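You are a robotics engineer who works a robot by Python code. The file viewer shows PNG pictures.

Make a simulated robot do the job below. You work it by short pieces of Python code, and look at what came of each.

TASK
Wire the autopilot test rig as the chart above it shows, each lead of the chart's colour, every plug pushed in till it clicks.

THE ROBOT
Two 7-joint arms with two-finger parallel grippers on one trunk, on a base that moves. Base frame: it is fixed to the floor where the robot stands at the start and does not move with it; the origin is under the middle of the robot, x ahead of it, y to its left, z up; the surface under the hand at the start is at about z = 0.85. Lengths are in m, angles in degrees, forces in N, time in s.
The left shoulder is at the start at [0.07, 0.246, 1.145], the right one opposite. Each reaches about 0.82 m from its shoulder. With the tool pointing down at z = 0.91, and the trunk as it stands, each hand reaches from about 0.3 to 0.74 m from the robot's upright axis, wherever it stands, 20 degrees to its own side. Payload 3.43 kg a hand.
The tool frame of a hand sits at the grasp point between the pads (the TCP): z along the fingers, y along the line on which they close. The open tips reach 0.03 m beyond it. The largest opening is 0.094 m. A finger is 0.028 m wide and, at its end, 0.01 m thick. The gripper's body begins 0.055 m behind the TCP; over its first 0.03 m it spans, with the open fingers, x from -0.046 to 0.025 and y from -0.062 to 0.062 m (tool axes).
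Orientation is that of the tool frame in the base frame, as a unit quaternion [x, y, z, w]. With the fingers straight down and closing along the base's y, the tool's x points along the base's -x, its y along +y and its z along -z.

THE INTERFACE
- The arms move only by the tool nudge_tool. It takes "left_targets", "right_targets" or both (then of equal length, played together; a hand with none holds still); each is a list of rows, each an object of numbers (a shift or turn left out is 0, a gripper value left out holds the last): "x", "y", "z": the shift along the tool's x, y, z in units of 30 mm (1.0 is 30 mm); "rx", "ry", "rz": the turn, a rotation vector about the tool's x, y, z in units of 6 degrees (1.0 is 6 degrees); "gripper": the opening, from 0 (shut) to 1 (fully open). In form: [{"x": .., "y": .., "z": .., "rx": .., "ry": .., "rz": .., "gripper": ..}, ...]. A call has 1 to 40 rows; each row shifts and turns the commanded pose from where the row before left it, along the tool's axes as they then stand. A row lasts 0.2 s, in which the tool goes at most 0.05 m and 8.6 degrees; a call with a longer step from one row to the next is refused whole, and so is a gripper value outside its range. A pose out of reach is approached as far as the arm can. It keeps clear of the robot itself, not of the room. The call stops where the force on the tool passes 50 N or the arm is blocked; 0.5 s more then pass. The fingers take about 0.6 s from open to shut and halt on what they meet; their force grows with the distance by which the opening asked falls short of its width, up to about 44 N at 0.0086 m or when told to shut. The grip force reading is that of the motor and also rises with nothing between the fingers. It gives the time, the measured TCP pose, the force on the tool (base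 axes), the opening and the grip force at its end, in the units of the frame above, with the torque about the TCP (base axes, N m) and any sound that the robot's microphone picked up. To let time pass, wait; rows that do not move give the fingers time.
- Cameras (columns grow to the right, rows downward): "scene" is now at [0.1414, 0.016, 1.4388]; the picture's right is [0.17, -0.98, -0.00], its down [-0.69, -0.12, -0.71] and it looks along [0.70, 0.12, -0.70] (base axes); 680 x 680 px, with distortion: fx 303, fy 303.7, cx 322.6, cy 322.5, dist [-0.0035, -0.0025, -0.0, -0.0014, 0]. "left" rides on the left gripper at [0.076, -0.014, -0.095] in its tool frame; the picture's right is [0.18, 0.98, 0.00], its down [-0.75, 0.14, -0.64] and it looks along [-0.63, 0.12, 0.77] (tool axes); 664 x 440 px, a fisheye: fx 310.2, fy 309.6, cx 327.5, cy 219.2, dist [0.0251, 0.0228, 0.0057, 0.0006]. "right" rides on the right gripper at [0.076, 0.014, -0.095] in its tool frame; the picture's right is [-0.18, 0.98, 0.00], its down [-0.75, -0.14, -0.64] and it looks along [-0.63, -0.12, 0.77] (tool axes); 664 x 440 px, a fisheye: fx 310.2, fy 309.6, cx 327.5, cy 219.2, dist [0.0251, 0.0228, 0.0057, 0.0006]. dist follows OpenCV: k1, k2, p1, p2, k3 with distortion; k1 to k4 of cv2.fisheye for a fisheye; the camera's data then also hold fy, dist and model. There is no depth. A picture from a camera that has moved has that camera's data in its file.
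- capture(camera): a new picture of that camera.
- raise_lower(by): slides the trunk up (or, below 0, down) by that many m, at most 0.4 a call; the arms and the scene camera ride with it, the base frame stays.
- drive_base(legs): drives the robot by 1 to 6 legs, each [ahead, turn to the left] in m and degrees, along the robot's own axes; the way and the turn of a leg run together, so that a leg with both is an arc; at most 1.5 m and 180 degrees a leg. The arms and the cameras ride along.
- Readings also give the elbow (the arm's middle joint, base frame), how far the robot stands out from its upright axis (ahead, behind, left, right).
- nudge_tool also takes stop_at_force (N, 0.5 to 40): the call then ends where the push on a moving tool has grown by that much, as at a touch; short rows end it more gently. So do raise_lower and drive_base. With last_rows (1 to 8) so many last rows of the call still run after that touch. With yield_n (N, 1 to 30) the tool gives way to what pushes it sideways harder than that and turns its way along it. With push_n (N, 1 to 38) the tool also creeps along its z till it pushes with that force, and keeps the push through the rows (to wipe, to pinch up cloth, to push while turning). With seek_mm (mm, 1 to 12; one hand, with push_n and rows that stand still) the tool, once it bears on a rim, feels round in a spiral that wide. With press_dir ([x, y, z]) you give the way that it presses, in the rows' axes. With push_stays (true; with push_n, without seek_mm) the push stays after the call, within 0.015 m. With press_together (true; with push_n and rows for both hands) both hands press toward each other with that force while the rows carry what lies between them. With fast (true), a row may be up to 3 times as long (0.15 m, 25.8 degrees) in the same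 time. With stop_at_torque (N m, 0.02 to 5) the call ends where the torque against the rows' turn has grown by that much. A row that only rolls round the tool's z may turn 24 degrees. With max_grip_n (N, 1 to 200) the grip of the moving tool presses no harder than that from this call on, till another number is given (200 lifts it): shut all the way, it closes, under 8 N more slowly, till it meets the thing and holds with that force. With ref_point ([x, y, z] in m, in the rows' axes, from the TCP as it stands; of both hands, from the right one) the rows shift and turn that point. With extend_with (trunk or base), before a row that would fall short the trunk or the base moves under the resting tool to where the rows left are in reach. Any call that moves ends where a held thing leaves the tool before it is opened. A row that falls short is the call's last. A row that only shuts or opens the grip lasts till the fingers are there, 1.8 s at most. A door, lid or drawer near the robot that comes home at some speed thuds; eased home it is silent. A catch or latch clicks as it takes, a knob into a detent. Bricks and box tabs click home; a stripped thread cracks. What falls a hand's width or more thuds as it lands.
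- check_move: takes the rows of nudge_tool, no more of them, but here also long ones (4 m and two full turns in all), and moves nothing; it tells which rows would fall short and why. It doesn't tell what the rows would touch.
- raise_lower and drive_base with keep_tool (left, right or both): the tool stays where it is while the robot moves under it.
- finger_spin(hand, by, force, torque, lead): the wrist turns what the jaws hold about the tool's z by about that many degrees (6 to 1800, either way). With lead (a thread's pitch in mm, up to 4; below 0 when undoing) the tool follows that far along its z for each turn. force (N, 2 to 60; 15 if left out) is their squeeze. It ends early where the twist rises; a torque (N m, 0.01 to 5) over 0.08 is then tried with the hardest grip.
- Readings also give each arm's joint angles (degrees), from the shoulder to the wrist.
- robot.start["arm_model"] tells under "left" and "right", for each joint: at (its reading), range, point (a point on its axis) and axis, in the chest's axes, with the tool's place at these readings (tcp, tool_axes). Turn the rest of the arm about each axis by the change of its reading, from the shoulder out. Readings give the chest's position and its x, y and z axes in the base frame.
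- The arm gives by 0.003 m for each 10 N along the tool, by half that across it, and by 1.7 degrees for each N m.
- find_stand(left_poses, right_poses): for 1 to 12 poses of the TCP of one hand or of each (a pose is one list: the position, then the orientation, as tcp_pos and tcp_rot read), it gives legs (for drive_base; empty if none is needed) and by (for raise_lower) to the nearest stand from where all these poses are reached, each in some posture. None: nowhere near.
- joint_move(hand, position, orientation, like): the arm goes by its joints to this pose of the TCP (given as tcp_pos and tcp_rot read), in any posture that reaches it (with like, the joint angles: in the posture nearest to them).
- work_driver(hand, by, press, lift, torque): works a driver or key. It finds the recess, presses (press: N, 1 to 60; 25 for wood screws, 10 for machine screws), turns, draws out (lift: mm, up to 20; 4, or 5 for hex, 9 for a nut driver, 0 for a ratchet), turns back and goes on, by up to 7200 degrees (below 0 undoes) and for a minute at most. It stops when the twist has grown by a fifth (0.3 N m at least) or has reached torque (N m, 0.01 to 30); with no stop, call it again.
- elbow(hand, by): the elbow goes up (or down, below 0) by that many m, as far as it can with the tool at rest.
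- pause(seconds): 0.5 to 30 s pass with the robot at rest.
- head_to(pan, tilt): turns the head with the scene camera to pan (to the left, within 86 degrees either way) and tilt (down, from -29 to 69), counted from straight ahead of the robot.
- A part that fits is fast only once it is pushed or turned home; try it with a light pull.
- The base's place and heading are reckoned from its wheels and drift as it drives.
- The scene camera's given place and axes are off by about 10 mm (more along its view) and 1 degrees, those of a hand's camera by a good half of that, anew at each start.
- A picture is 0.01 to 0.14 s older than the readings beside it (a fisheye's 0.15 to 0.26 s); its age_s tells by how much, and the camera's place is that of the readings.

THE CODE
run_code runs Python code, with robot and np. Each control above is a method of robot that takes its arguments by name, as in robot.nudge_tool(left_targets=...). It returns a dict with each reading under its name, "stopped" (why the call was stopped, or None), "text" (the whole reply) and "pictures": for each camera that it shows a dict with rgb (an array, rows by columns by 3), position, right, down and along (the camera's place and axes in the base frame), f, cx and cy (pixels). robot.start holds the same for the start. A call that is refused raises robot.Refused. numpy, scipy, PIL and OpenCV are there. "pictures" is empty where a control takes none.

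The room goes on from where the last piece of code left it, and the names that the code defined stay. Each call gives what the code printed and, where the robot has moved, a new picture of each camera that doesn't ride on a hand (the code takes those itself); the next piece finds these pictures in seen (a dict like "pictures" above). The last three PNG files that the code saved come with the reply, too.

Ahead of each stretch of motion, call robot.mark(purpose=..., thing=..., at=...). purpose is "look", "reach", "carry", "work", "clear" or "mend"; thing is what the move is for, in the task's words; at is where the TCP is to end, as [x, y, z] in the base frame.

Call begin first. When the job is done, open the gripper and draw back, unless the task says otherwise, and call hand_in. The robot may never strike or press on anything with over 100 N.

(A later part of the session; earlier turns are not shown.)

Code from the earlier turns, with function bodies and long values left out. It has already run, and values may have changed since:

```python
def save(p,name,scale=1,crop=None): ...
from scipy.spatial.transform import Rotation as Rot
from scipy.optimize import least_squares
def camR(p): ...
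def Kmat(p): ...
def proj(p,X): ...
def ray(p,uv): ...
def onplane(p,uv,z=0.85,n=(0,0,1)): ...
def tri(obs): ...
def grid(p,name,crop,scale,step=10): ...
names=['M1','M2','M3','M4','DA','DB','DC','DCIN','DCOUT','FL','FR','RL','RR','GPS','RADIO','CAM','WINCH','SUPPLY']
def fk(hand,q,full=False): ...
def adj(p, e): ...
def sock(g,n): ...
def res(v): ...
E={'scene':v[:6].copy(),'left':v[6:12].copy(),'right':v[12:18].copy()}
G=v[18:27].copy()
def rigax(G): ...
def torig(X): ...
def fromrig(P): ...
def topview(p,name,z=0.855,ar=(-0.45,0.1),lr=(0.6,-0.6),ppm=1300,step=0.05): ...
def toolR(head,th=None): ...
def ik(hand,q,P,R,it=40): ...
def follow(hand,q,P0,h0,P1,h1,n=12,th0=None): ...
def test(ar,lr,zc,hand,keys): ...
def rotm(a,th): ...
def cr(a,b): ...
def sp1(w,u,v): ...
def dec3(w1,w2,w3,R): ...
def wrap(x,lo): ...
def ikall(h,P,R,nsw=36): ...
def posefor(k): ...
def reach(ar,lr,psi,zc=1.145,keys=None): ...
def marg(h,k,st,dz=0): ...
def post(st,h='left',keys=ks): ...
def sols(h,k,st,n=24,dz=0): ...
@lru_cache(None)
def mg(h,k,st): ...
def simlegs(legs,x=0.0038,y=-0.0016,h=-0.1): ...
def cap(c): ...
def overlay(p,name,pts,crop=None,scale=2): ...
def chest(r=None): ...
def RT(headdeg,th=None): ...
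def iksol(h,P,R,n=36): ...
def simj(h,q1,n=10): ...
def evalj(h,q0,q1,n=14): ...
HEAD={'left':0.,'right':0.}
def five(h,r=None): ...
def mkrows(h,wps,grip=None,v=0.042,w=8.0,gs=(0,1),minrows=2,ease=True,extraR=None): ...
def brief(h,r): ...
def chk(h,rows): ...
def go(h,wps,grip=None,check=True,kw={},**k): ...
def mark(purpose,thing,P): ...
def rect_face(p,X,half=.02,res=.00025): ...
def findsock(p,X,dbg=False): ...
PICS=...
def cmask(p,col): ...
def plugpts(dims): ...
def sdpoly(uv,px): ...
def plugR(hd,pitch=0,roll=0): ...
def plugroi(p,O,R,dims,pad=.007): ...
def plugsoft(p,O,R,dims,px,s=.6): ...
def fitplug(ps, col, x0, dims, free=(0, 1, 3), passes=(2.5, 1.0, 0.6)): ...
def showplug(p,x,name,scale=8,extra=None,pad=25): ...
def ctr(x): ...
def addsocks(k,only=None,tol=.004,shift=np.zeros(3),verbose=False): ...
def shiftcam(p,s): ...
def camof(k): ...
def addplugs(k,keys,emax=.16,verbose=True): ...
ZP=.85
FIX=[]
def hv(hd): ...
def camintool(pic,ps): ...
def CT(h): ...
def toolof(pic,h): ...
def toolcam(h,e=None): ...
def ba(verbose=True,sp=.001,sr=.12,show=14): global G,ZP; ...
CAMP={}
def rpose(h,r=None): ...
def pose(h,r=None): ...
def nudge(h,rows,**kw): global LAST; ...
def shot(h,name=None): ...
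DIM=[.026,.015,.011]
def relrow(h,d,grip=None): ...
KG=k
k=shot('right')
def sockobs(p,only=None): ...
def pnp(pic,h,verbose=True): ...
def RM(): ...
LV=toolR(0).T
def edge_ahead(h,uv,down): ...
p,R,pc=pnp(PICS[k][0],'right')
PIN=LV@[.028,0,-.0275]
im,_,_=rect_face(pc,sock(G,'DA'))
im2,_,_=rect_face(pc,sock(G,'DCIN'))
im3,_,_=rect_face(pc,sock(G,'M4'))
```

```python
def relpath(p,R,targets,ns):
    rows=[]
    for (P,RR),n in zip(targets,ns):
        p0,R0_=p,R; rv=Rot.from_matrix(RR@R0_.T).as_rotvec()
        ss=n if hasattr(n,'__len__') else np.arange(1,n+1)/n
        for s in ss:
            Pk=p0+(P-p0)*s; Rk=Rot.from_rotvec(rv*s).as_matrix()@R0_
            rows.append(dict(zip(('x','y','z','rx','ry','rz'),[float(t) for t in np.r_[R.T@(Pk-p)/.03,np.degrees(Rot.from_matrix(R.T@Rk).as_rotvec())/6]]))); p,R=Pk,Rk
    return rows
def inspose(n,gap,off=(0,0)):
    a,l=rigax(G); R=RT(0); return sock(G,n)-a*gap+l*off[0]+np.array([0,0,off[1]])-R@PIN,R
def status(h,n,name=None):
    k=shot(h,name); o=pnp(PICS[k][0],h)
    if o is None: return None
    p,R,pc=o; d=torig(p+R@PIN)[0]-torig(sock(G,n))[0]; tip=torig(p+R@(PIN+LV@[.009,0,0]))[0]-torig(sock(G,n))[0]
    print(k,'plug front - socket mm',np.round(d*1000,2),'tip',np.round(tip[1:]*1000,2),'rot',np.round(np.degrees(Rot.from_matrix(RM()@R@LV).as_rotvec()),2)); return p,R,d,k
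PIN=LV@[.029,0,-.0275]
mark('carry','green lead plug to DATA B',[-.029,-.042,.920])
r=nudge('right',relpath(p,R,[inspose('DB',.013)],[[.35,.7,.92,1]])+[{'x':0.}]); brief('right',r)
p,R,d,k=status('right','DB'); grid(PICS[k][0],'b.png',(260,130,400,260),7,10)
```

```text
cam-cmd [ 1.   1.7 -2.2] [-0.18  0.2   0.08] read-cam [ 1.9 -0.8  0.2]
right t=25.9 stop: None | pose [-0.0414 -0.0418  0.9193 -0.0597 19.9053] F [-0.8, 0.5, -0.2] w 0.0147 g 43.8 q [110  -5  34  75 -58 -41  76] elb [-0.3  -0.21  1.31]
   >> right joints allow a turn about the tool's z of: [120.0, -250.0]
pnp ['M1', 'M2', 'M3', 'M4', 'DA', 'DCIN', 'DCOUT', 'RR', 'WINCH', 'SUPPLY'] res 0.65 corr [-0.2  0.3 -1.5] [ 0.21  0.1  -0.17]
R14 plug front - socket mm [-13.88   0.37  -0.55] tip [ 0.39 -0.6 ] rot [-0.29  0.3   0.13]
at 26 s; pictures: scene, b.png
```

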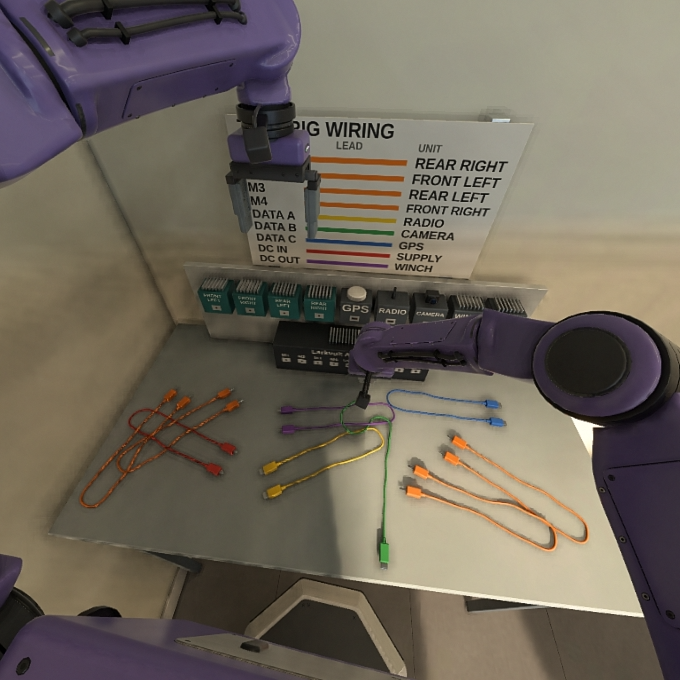

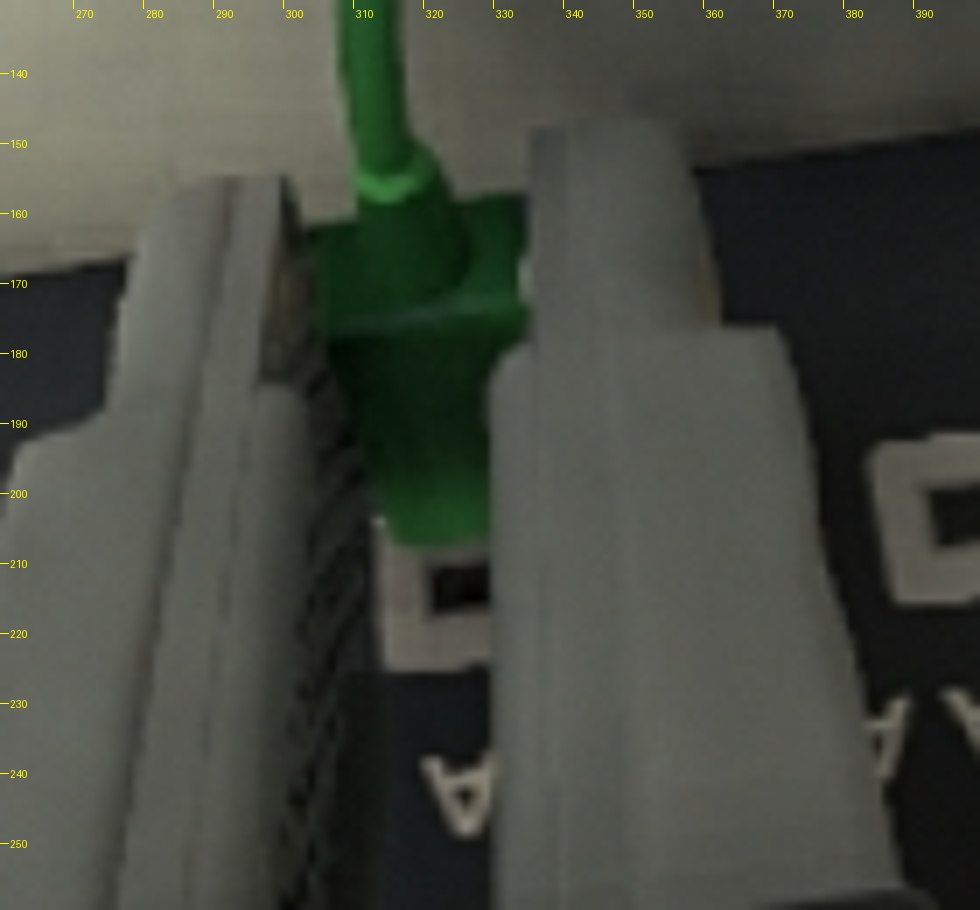

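```python
mark('work','green lead plug into DATA B',[-.029,-.042,.920])
rows=relpath(p,R,[inspose('DB',.0115),inspose('DB',-.003)],[2,10])
r=nudge('right',rows,stop_at_force=14); brief('right',r); print(r['right_moment'])
p,R,d,k=status('right','DB'); grid(PICS[k][0],'b.png',(260,130,400,260),7,10)
```

```text
cam-cmd [-4.7 -0.6  1.8] [ 0.09  0.87 -0.2 ] read-cam [ 0.7 -0.  -0.5]
right t=28.7 stop: None | pose [-0.0294 -0.0429  0.9216 -0.3904 19.3334] F [-10.9, -1.4, 2.5] w 0.0147 g 44.5 q [107  -5  35  70 -55 -44  72] elb [-0.3  -0.21  1.3 ]
   >> right joints allow a turn about the tool's z of: [120.0, -250.0]
   >> heard: snap
[-0.05, 0.22, 0.0]
pnp ['M1', 'M2', 'M3', 'M4', 'DA', 'DCIN', 'DCOUT', 'RR', 'SUPPLY'] res 0.21 corr [ 0.2 -1.1  0.3] [-0.01  0.18  0.  ]
R15 plug front - socket mm [-0.82 -0.24 -0.16] tip [-0.28 -0.26] rot [ 0.23  0.63 -0.24]
at 29 s; pictures: scene, b.png
```

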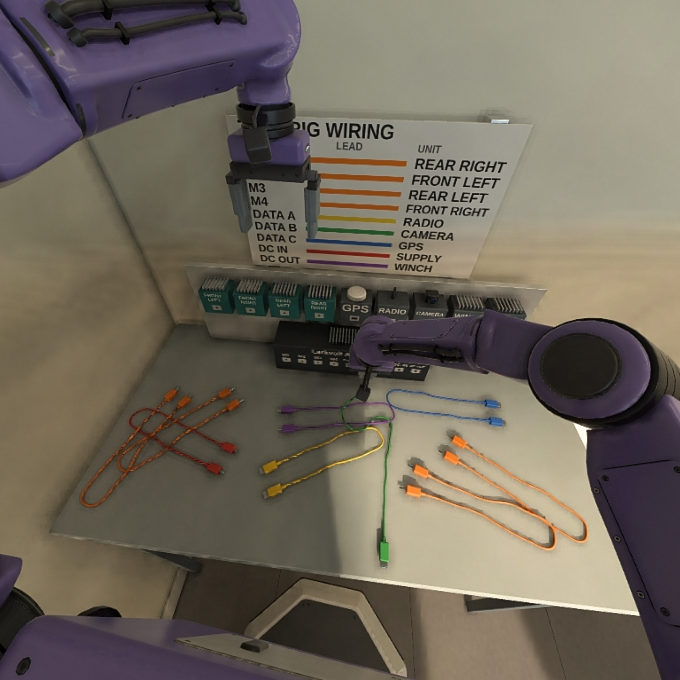

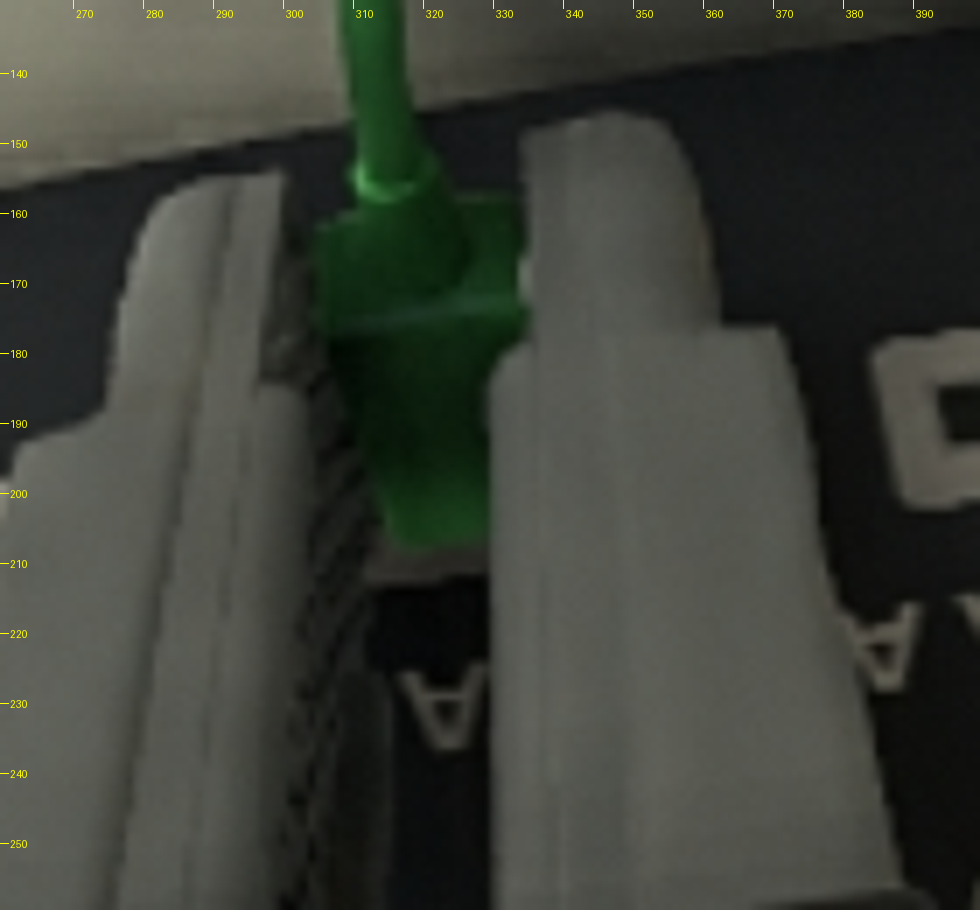

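```python
addsocks('R14'); addsocks('R15')
r=nudge('right',[relrow('right',(-.0025,0,0)),relrow('right',(-.0022,0,0)),{'x':0.},{'x':0.},{'x':0.}]); brief('right',r)
p,R,d,k=status('right','DB')
```

```text
cam-cmd [4.  0.1 0.2] [ 0.11 -0.47 -0.14] read-cam [ 1.2 -0.1 -1. ]
right t=29.8 stop: None | pose [-0.0301 -0.0428  0.9218 -0.5275 19.8032] F [-3.5, 0.8, 2.7] w 0.0147 g 43.7 q [108  -5  34  71 -56 -42  73] elb [-0.3  -0.21  1.3 ]
   >> right joints allow a turn about the tool's z of: [120.0, -250.0]
pnp ['M1', 'M2', 'M3', 'M4', 'DA', 'DCIN', 'DCOUT', 'RR', 'SUPPLY'] res 0.16 corr [-0. -1.  1.] [ 0.09  0.24 -0.17]
R16 plug front - socket mm [-0.77 -0.24 -0.17] tip [-0.27 -0.21] rot [ 0.24  0.27 -0.23]
at 30 s; pictures: scene
```

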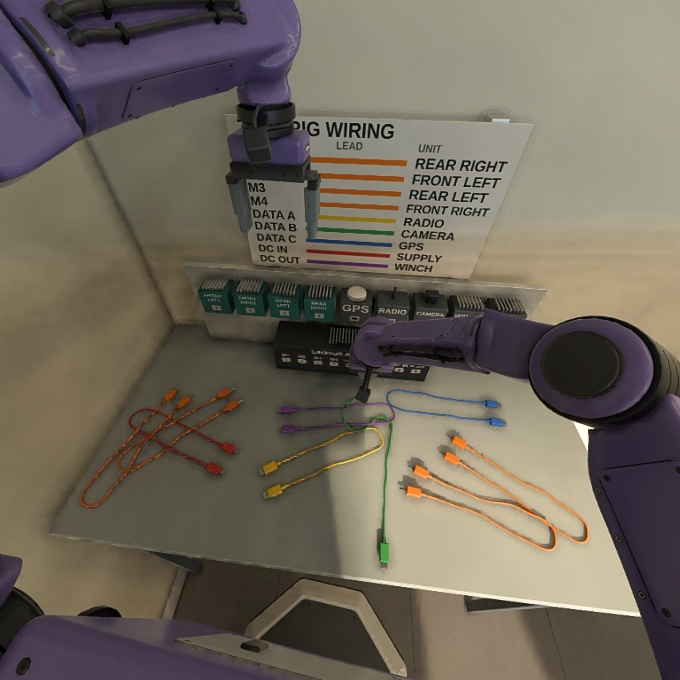

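```python
r=nudge('right',[relrow('right',(-.0025,0,0)),{'x':0.},{'x':0.},{'x':0.}]); brief('right',r); print([l for l in r['text'].split('\n') if 'force' in l])
p,R,d,k=status('right','DB')
```

```text
cam-cmd [ 2.8 -1.2 -0.6] [-0.01 -0.28  0.  ] read-cam [ 0.6  1.1 -0.6]
right t=30.7 stop: None | pose [-0.0297 -0.044   0.9212 -0.5258 20.0811] F [2.3, 1.3, 3.1] w 0.0147 g 45.0 q [108  -5  34  72 -56 -42  74] elb [-0.3  -0.21  1.31]
   >> right joints allow a turn about the tool's z of: [120.0, -250.0]
['left_wrist_force: [0.5, 0.5, -0.3]', 'left_mean force: [-0.03, -0.16, 0.02]', 'left_grasp_force: 0.1', 'right_wrist_force: [2.3, 1.3, 3.1]', 'right_mean force: [1.27, 0.86, 2.46]', 'right_grasp_force: 45.0']
pnp ['M1', 'M2', 'M3', 'M4', 'DA', 'DCIN', 'DCOUT', 'RR', 'SUPPLY'] res 0.15 corr [ 1.4 -1.   0.3] [ 0.09  0.15 -0.13]
R17 plug front - socket mm [-0.78 -0.21 -0.2 ] tip [-0.26 -0.2 ] rot [ 0.22  0.   -0.33]
at 31 s; pictures: scene
```

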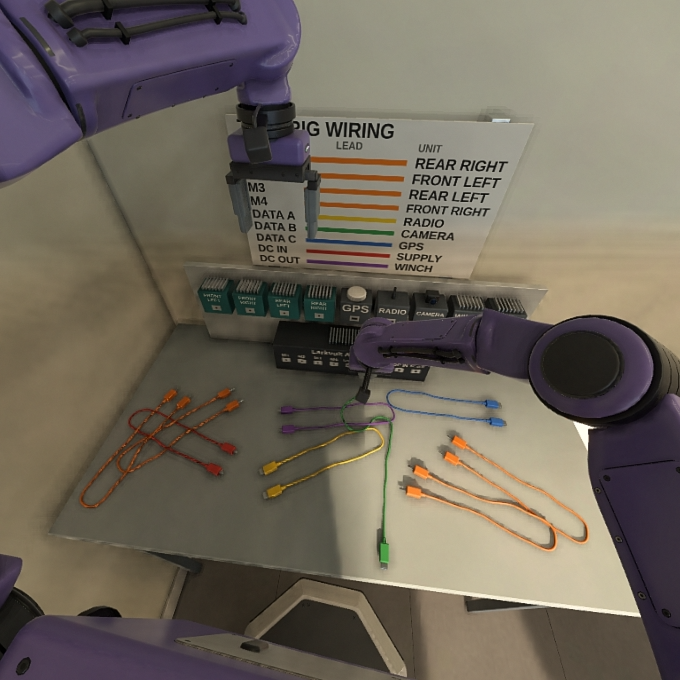

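```python
ba(verbose=False)
def locate(col,guess,pic=None,dims=None,cam='scene',name=None):
    p=adj(pic if pic is not None else cap(cam),E[cam]); x,e=fitplug([p],col,[guess[0],guess[1],ZP,guess[2]],dims or DIM,passes=(4,2.5,1.2,.6))
    print('plug',col,np.round(x[:2],4),'head %.1f'%x[3],'err %.2f'%e)
    if name: showplug(p,x,name,8,pad=35)
    return x
ZT=.883
def pregrasp(x,dz=.016):
    t=x[:3]-.028*hv(x[3]); return (t[0],t[1],ZT+dz,x[3],20)
def leave(h,wps,grip=.34,thing='',nxt=None,**k):
    f=five(h); first=(f[0]-.016,f[1],f[2]+.036,f[3],f[4])
    rows=mkrows(h,[first]+list(wps),None,**k)
    for w in rows[3:]: w['gripper']=grip
    rows=[{'gripper':.27}]+rows+[{'x':0.}]
    if not chk(h,rows): raise RuntimeError('not in reach')
    mark('clear',thing,first)
    if nxt: mark('reach',nxt,wps[-1])
    r=nudge(h,rows); HEAD[h]=wps[-1][3]; brief(h,r); return r
x=locate('blue',(-.052,-.372,-93))
pg=pregrasp(x); print(pg)
def release(h,thing):
    f=five(h); first=(f[0]-.012,f[1],f[2]+.026,f[3],f[4]); mark('clear',thing,first)
    rows=[{'gripper':.27}]+mkrows(h,[first],None,ease=False,minrows=2)
    r=nudge(h,rows); brief(h,r)
r=leave('right',[(-.085,-.18,.985,-40,20),(pg[0]-.005,pg[1]+.015,.945,pg[3]+5,20),pg],thing='green lead plug',nxt='blue lead plug')
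k=shot('right','a.png'); x=locate('blue',(x[0],x[1],x[3]),PICS[k][0],cam='right',name='b.png')
```

```text
plug blue [-0.0518 -0.3693] head -92.6 err 0.16
(np.float64(-0.050548357239932444), np.float64(-0.3413728647893437), 0.899, np.float64(-92.55623521732103), 20)
   cam-cmd [ 0.2  0.2 -0.2] [-0.2   0.13 -0.09] read-cam [-1.2  0.3  0.1]
right t=35.1 stop: None | pose [ -0.0504  -0.3411   0.8988 -92.6466  20.2074] F [-0.6, -0.9, 0.9] w 0.0315 g 0.0 q [108   6   8  65 -26 -57 130] elb [-0.3  -0.28  1.3 ]
   >> right joints allow a turn about the tool's z of: [80.0, -320.0]
plug blue [-0.0518 -0.3696] head -94.0 err 0.08
at 35 s; pictures: scene, a.png, b.png
```

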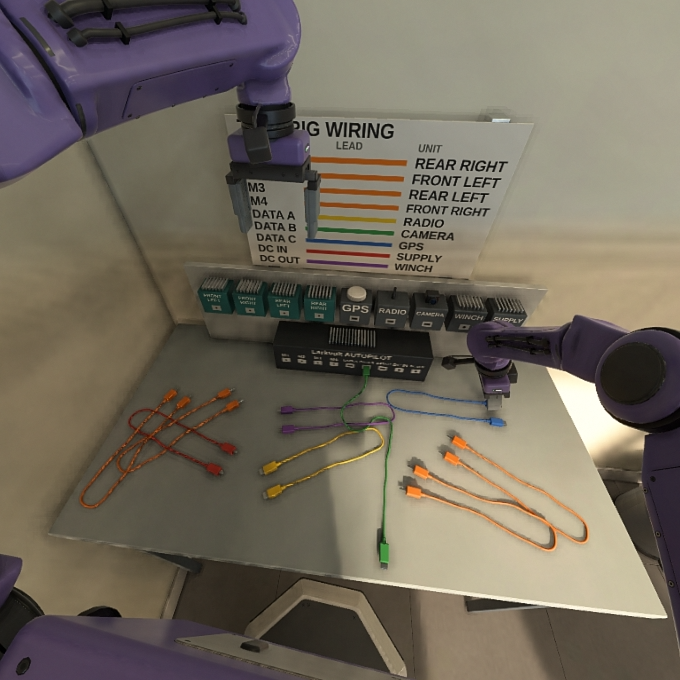

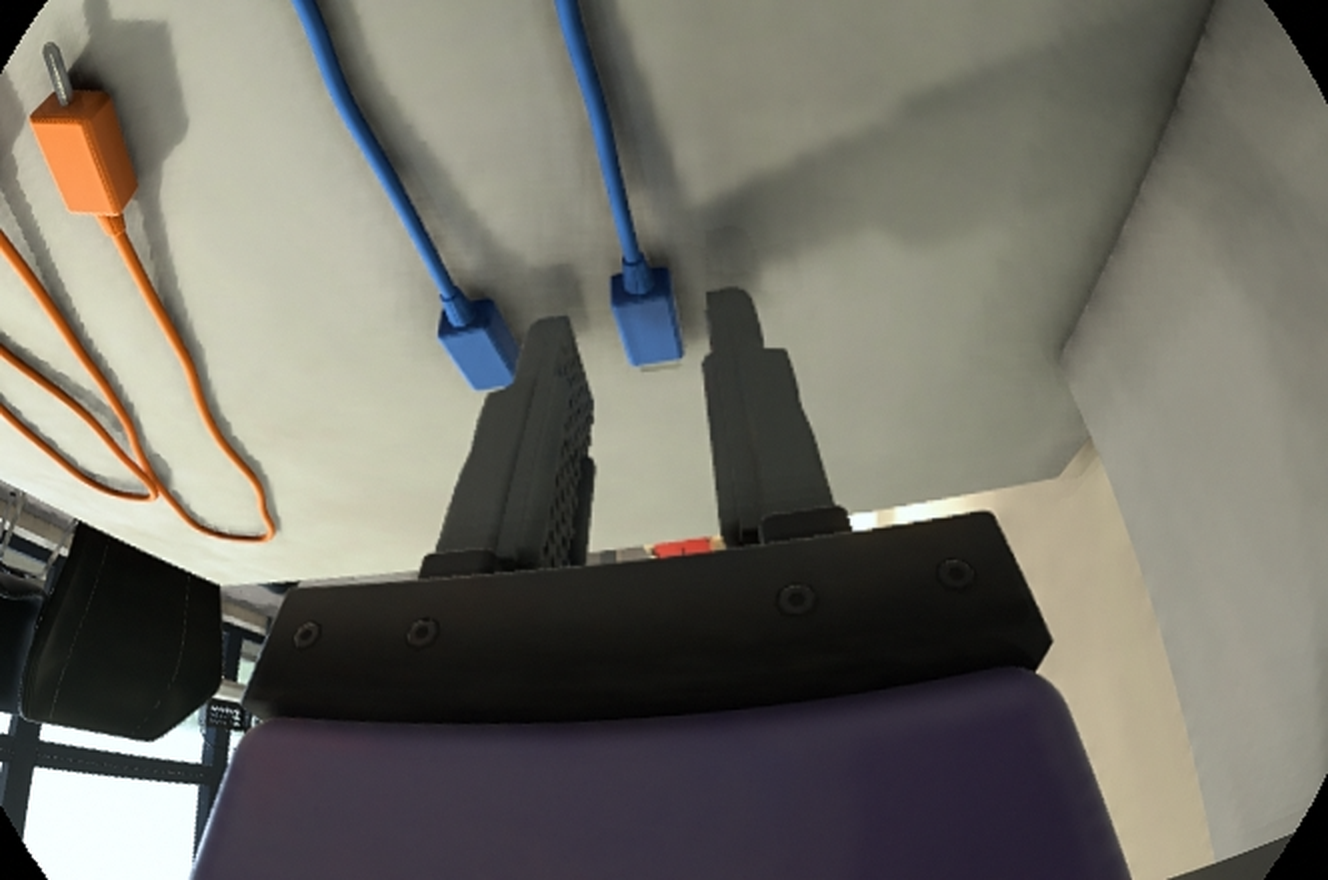

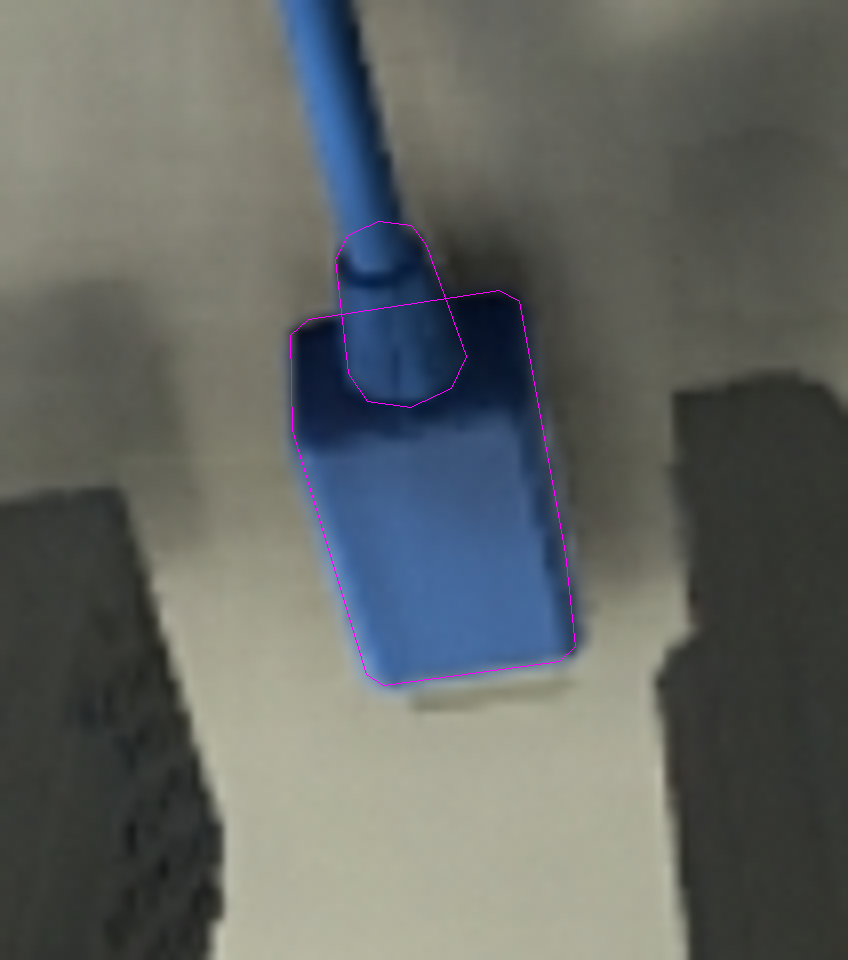

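```python
def grasp(h,x,back=.028):
    p,R=pose(h); t=x[:3]-back*hv(x[3]); Rg=RT(x[3]); z0=p[2]
    n1=max(2,int(np.ceil((z0-ZT-.005)/.0042)))
    rows=relpath(p,R,[(fromrig([t[0],t[1],ZT+.005])[0],Rg),(fromrig([t[0],t[1],ZT-.006])[0],Rg)],[n1,7])
    up=dict(zip('xyz',[float(v) for v in Rg.T@[0,0,.0004]/.03])); up['gripper']=.22
    r=nudge(h,rows+[up,{'gripper':0.}],stop_at_force=2.5,last_rows=2); HEAD[h]=x[3]; brief(h,r); return r
def inhand(h,name='b.png'):
    k=shot(h); grid(PICS[k][0],name,(260,130,400,260),7,10); return k
r=grasp('right',x); k=inhand('right')
```

```text
cam-cmd [0.1 0.1 6.9] [-0.2  -0.25  0.47] read-cam [ 0.5  1.  -1.5]
right t=38.4 stop: None | pose [ -0.0497  -0.3415   0.8843 -93.5293  20.1881] F [0.2, 0.4, 0.1] w 0.0148 g 43.6 q [105   5   8  63 -25 -56 130] elb [-0.3  -0.28  1.29]
   >> right joints allow a turn about the tool's z of: [70.0, -320.0]
   >> a touch in row 9; it went on from row 11
at 38 s; pictures: scene, b.png
```

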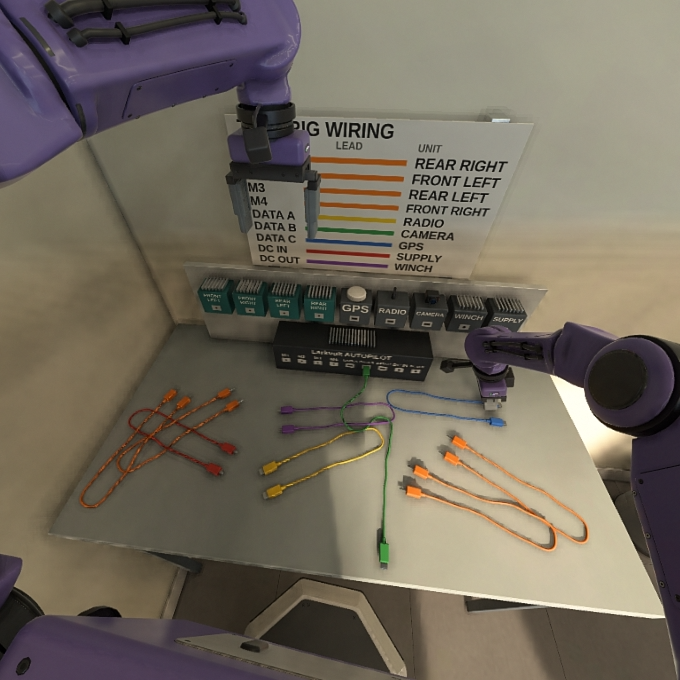

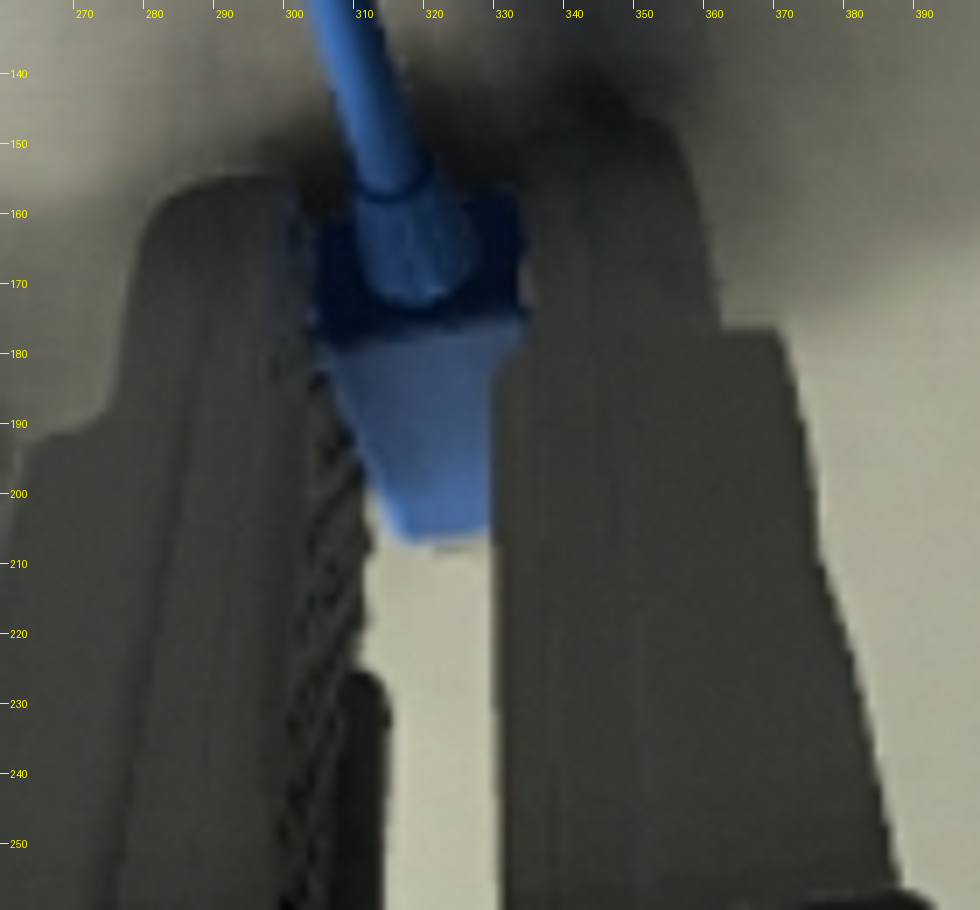

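```python
def frontedge(h,k,col,down=.0275,H=.011):
    pic=PICS[k][0]; im=pic['rgb'].astype(float); u0=322 if h=='right' else int(round(proj(toolcam(h),LV@[.029,.004,-.022])[0][0]))
    m=cmask(pic,col)[:,u0-3:u0+4].mean(1); v=195
    while m[v]>.5 and v<235: v+=1
    ve=v-1+(m[v-1]-.5)/max(m[v-1]-m[v],1e-3); X=edge_ahead(h,(u0,ve),down-H/2); print('front edge v %.1f ahead %.4f'%(ve,X[0])); return X[0]
print(frontedge('right',KG,'green')); ah=frontedge('right',k,'blue'); PIN=LV@[ah,0,-.0275]
def preins(n,gap=.017):
    return tuple(torig(inspose(n,gap)[0])[0])+(0,20)
def carry(h,n,wps,thing,gap=.017,**k):
    t=preins(n,gap); mark('carry',thing,preins(n,0))
    rows=mkrows(h,list(wps)+[t],None,**k)+[{'x':0.}]
    if not chk(h,rows): raise RuntimeError('not in reach')
    r=nudge(h,rows); HEAD[h]=0; brief(h,r); o=status(h,n,'a.png'); grid(PICS[o[3]][0],'b.png',(260,130,400,260),7,10); return o
t=preins('DC')
o=carry('right','DC',[(-.06,-.33,.925,-85,20),(-.095,-.19,.945,-30,20),(-.08,t[1]-.005,.93,0,20)],'blue lead plug to DATA C')
```

```text
front edge v 207.8 ahead 0.0294
0.029439154088014632
front edge v 206.0 ahead 0.0277
   cam-cmd [ 1.1 -0.3  0.9] [ 0.09  0.26 -0.52] read-cam [ 0.3  0.6 -1.7]
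right t=42.0 stop: None | pose [-0.0437 -0.0843  0.9214 -0.5205 19.7421] F [-0.1, -0.5, -0.6] w 0.0149 g 44.0 q [112  -1  30  80 -59 -36  73] elb [-0.3  -0.24  1.33]
   >> right joints allow a turn about the tool's z of: [130.0, -250.0]
pnp ['M2', 'M3', 'M4', 'DA', 'DCOUT', 'RR', 'SUPPLY'] res 0.11 corr [-0.  -0.9  1.4] [ 0.21  0.22 -0.04]
R20 plug front - socket mm [-15.57   0.13  -1.15] tip [ 0.09 -1.22] rot [ 0.21  0.44 -0.3 ]
at 42 s; pictures: scene, a.png, b.png
```

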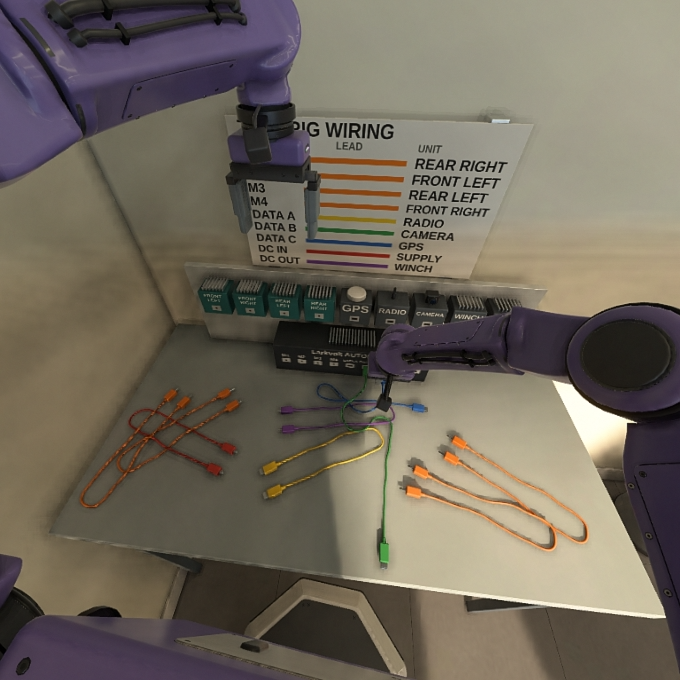

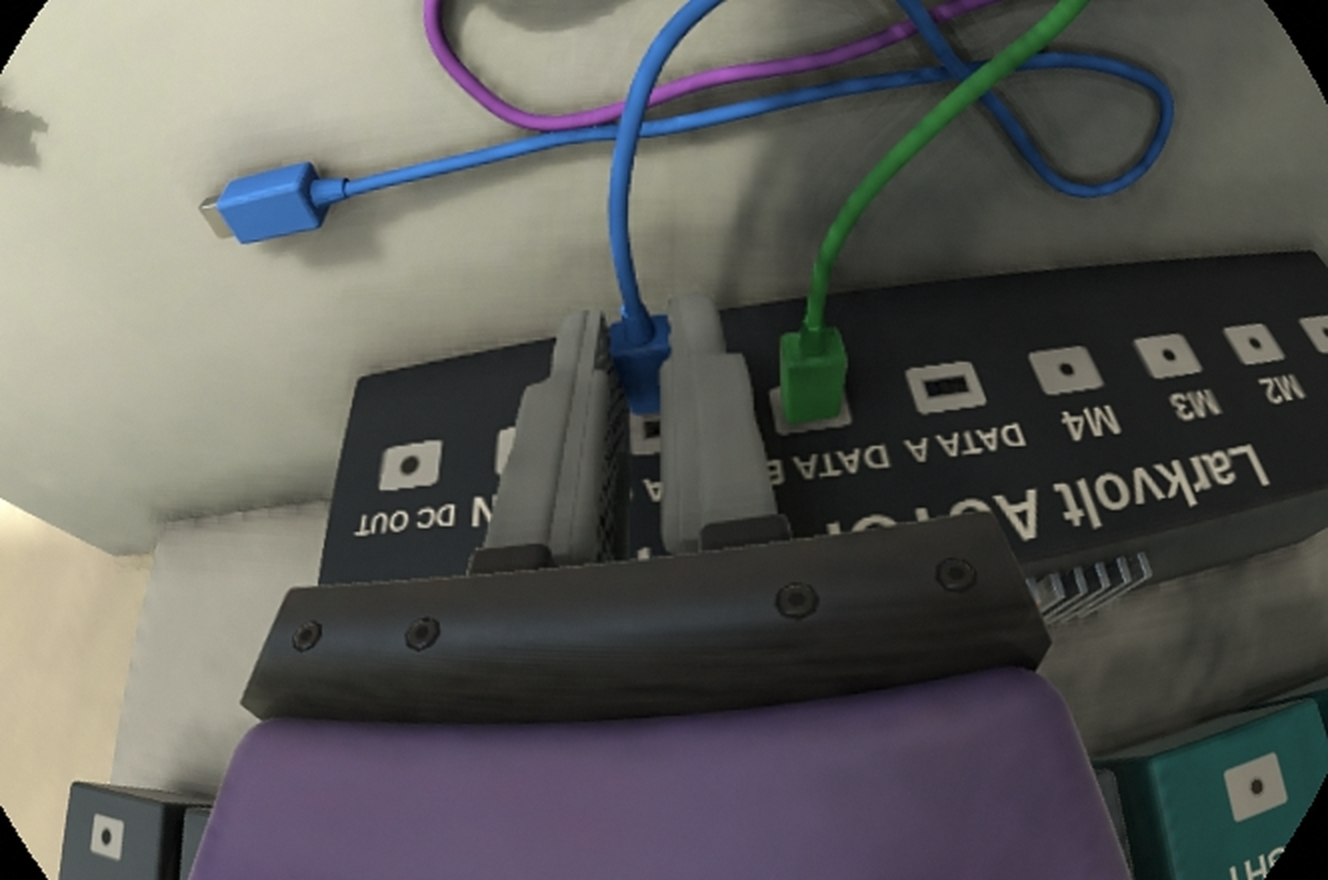

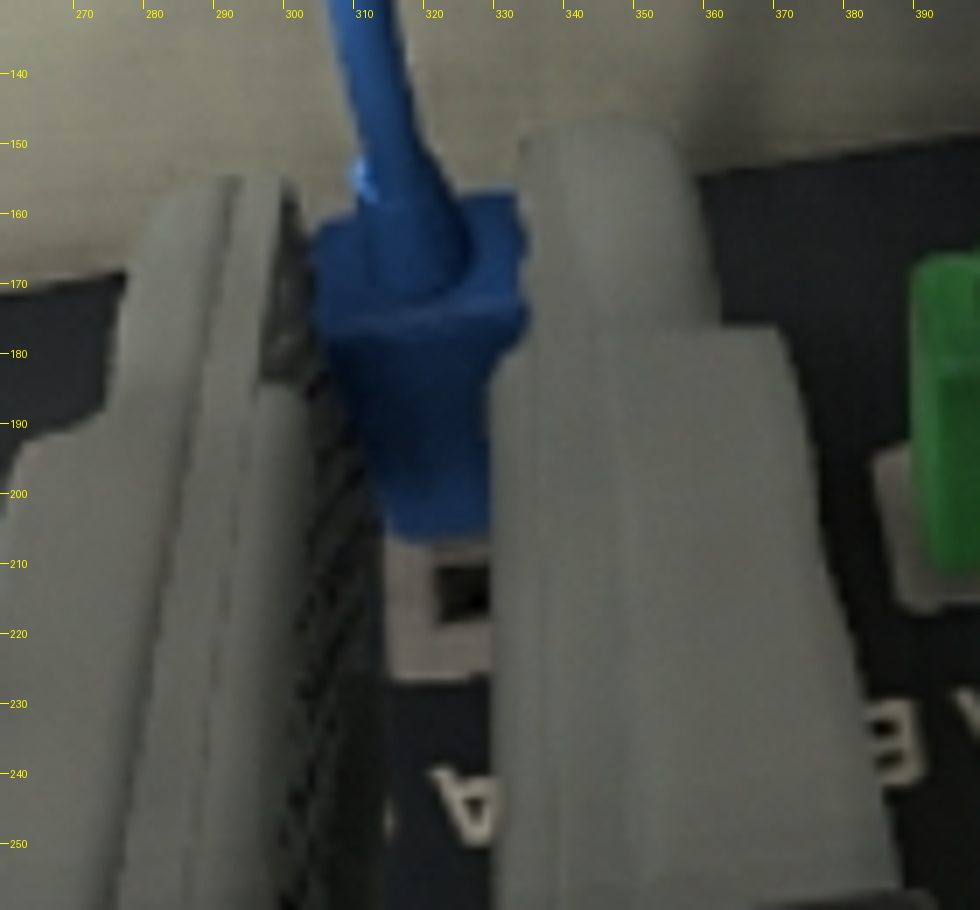

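```python
def insert(h,n,o,thing,tip=.009,over=.003,F=14,off=(0,0)):
    p,R,d,k=o; mark('work',thing,preins(n,0)); g1=min(-d[0],tip+.0035)
    n2=int(np.ceil((g1+over)/.0016))
    rows=relpath(p,R,[inspose(n,g1,off),inspose(n,-over,off)],[2,n2])
    r=nudge(h,rows,stop_at_force=F); brief(h,r); o=status(h,n); grid(PICS[o[3]][0],'b.png',(260,130,400,260),7,10); return o
PIN=LV@[.0283,0,-.0275]
o=insert('right','DC',o,'blue lead plug into DATA C')
s=cap('scene'); topview(adj(s,E['scene']),'a.png',ZP)
```

```text
cam-cmd [-4.1 -0.8 -0.2] [0.4  0.55 0.32] read-cam [-0.2  0.7 -0.8]
right t=45.0 stop: None | pose [-0.03   -0.0853  0.9222  0.0981 19.6298] F [-9.6, -3.2, -0.2] w 0.0149 g 43.7 q [110   0  32  76 -58 -39  70] elb [-0.3  -0.24  1.31]
   >> right joints allow a turn about the tool's z of: [140.0, -250.0]
   >> heard: snap
pnp ['M2', 'M3', 'M4', 'DA', 'DCOUT', 'RR', 'SUPPLY'] res 0.08 corr [ 0.9 -1.5 -1.2] [ 0.15  0.04 -0.17]
R21 plug front - socket mm [-3.73  0.21  0.52] tip [0.25 0.44] rot [0.19 0.54 0.22]
at 45 s; pictures: scene, b.png, a.png
```

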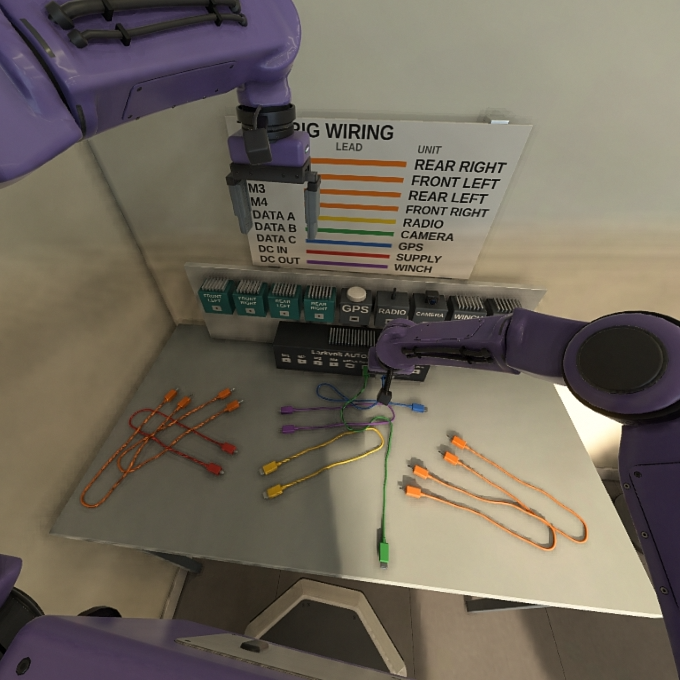

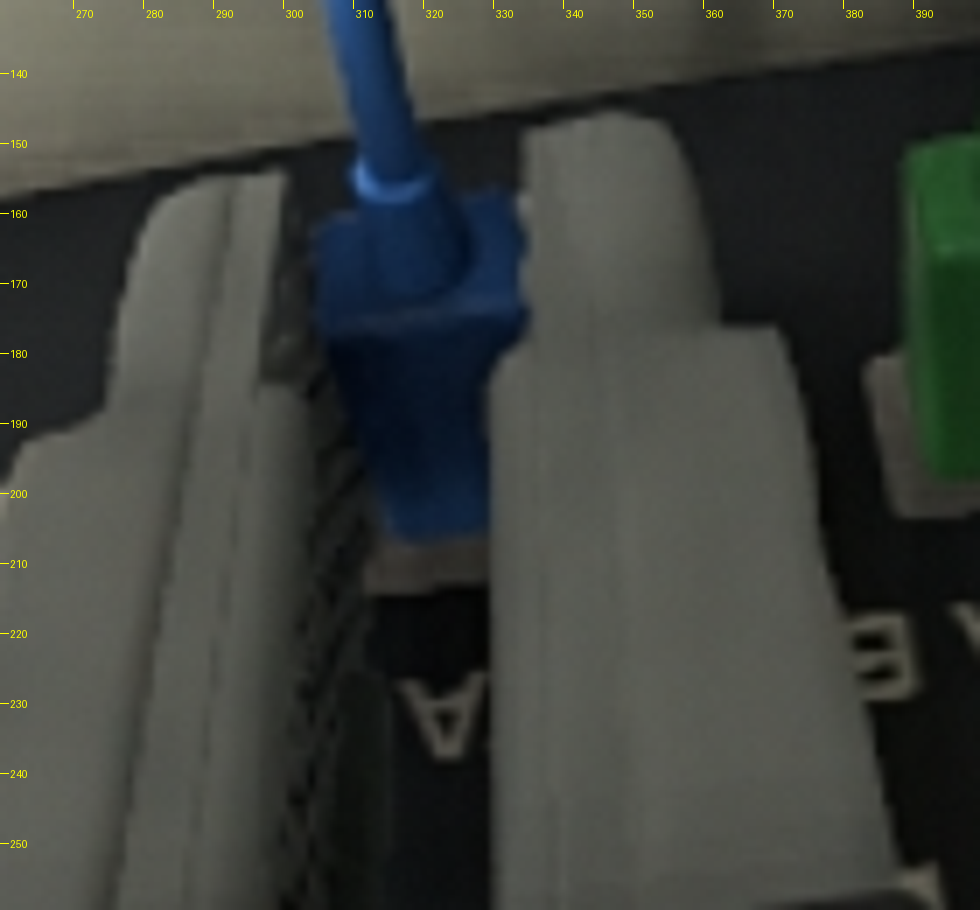

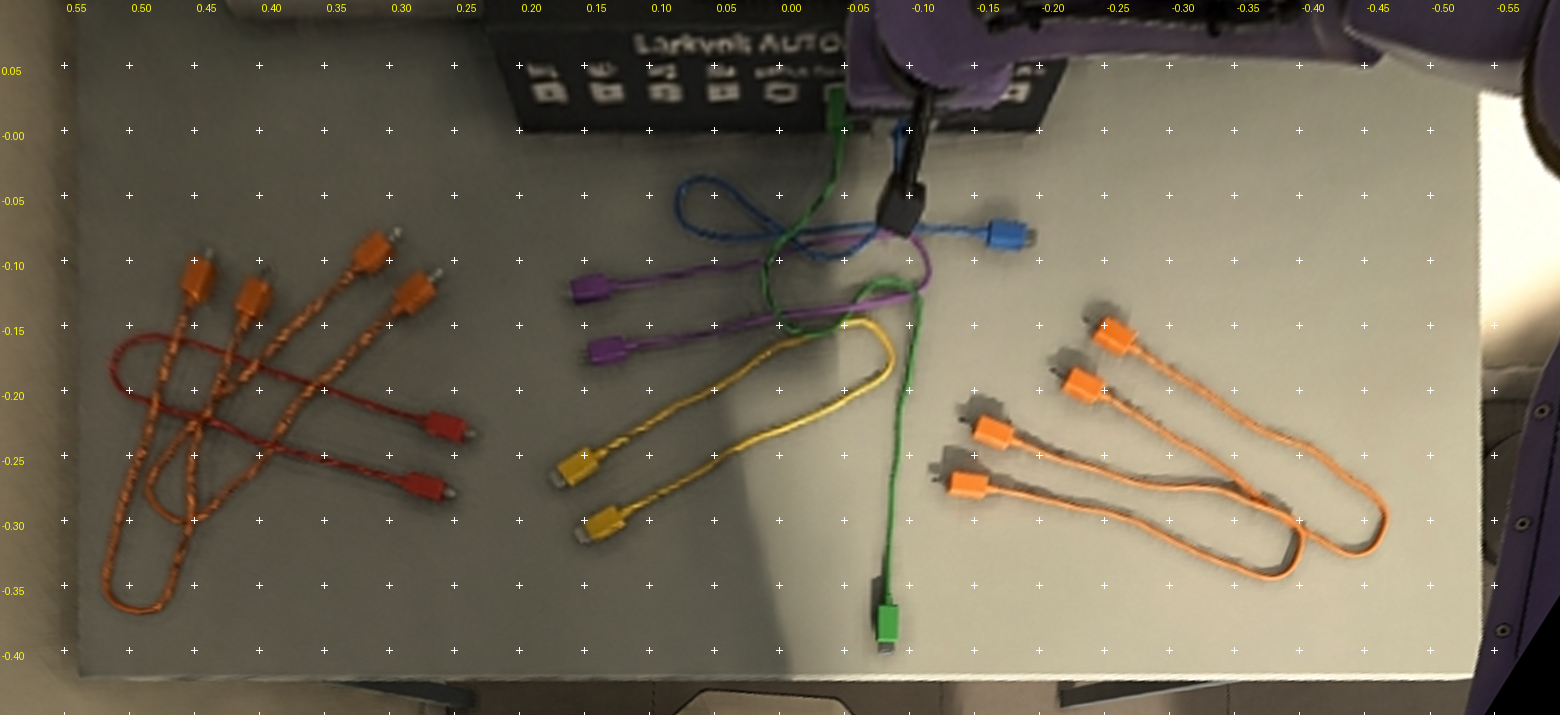

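```python
r=robot.pause(seconds=0.5); LAST=r; CAMP.clear(); brief('right',r)
o=status('right','DC'); grid(PICS[o[3]][0],'b.png',(260,130,400,260),7,10)
```

```text
right t=45.5 stop: None | pose [-0.03   -0.0852  0.9223  0.0634 19.5499] F [-9.2, -3.2, -1.4] w 0.0149 g 43.6 q [110   0  33  76 -58 -39  70] elb [-0.3  -0.24  1.31]
pnp ['M2', 'M3', 'M4', 'DA', 'DCOUT', 'RR', 'SUPPLY'] res 0.07 corr [ 0.9 -1.4  0.1] [-0.05  0.11 -0.06]
R22 plug front - socket mm [-2.21  0.2   0.52] tip [0.23 0.46] rot [0.22 0.39 0.18]
at 45 s; pictures: scene, b.png
```

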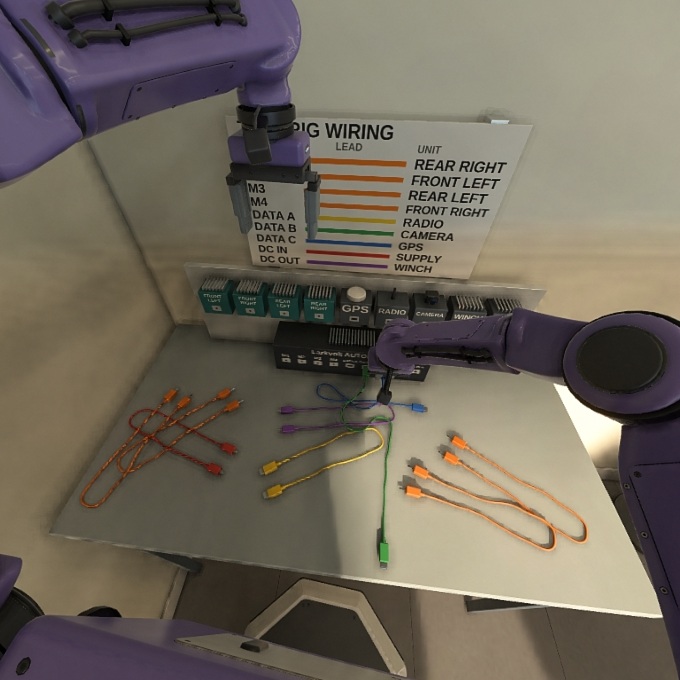

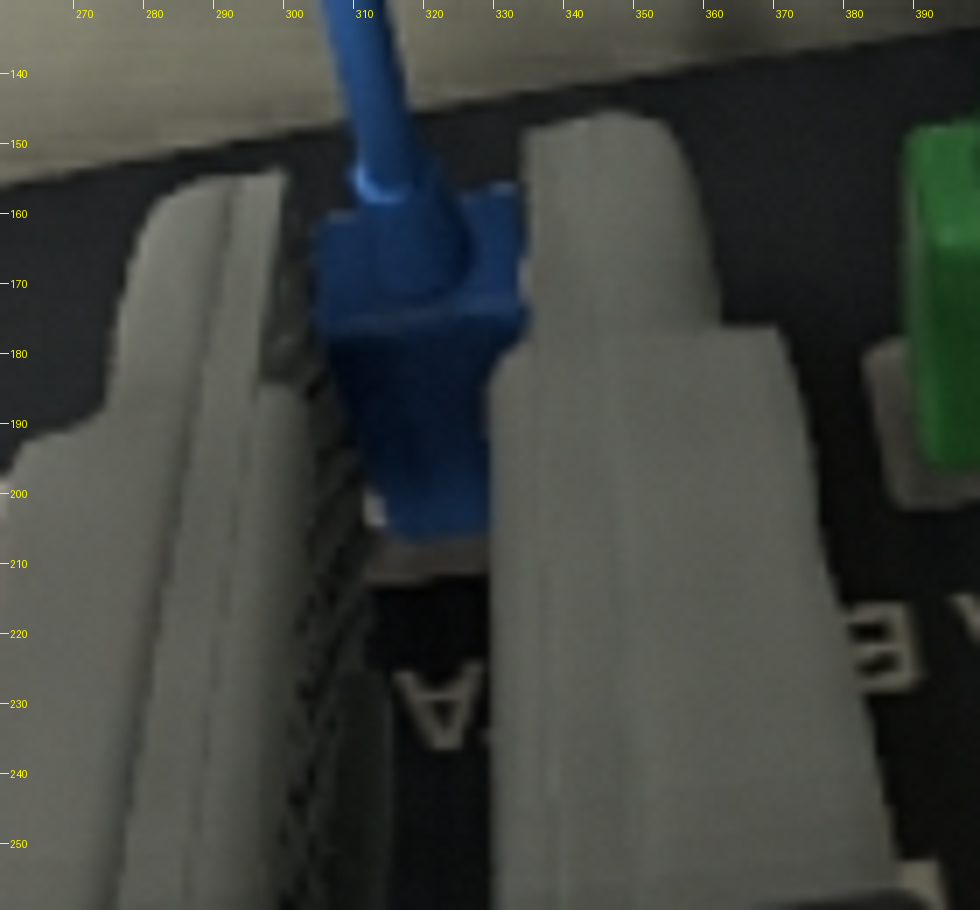

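```python
x=locate('yellow',(-.268,.168,122)); pg=pregrasp(x)
r=leave('right',[(-.15,.02,.985,45,20),(pg[0]+.008,pg[1]-.012,.945,pg[3]-6,20),pg],thing='blue lead plug',nxt='yellow lead plug')
k=shot('right','a.png'); x=locate('yellow',(x[0],x[1],x[3]),PICS[k][0],cam='right',name='b.png')
```

```text
plug yellow [-0.2669  0.1662] head 123.5 err 0.25
   cam-cmd [ 4.5 -0.4 -3.4] [-0.33 -0.58  0.01] read-cam [-0.1  0.2 -1.3]
right t=51.5 stop: None | pose [ -0.247    0.1424   0.8956 123.4924  19.4053] F [0.2, 0.3, -0.9] w 0.0316 g 0.1 q [ 88  -5  65  80 -55 -60 -36] elb [-0.29 -0.2   1.21]
   >> right joints allow a turn about the tool's z of: [170.0, -140.0]
plug yellow [-0.2652  0.1663] head 122.2 err 0.13
at 52 s; pictures: scene, a.png, b.png
```

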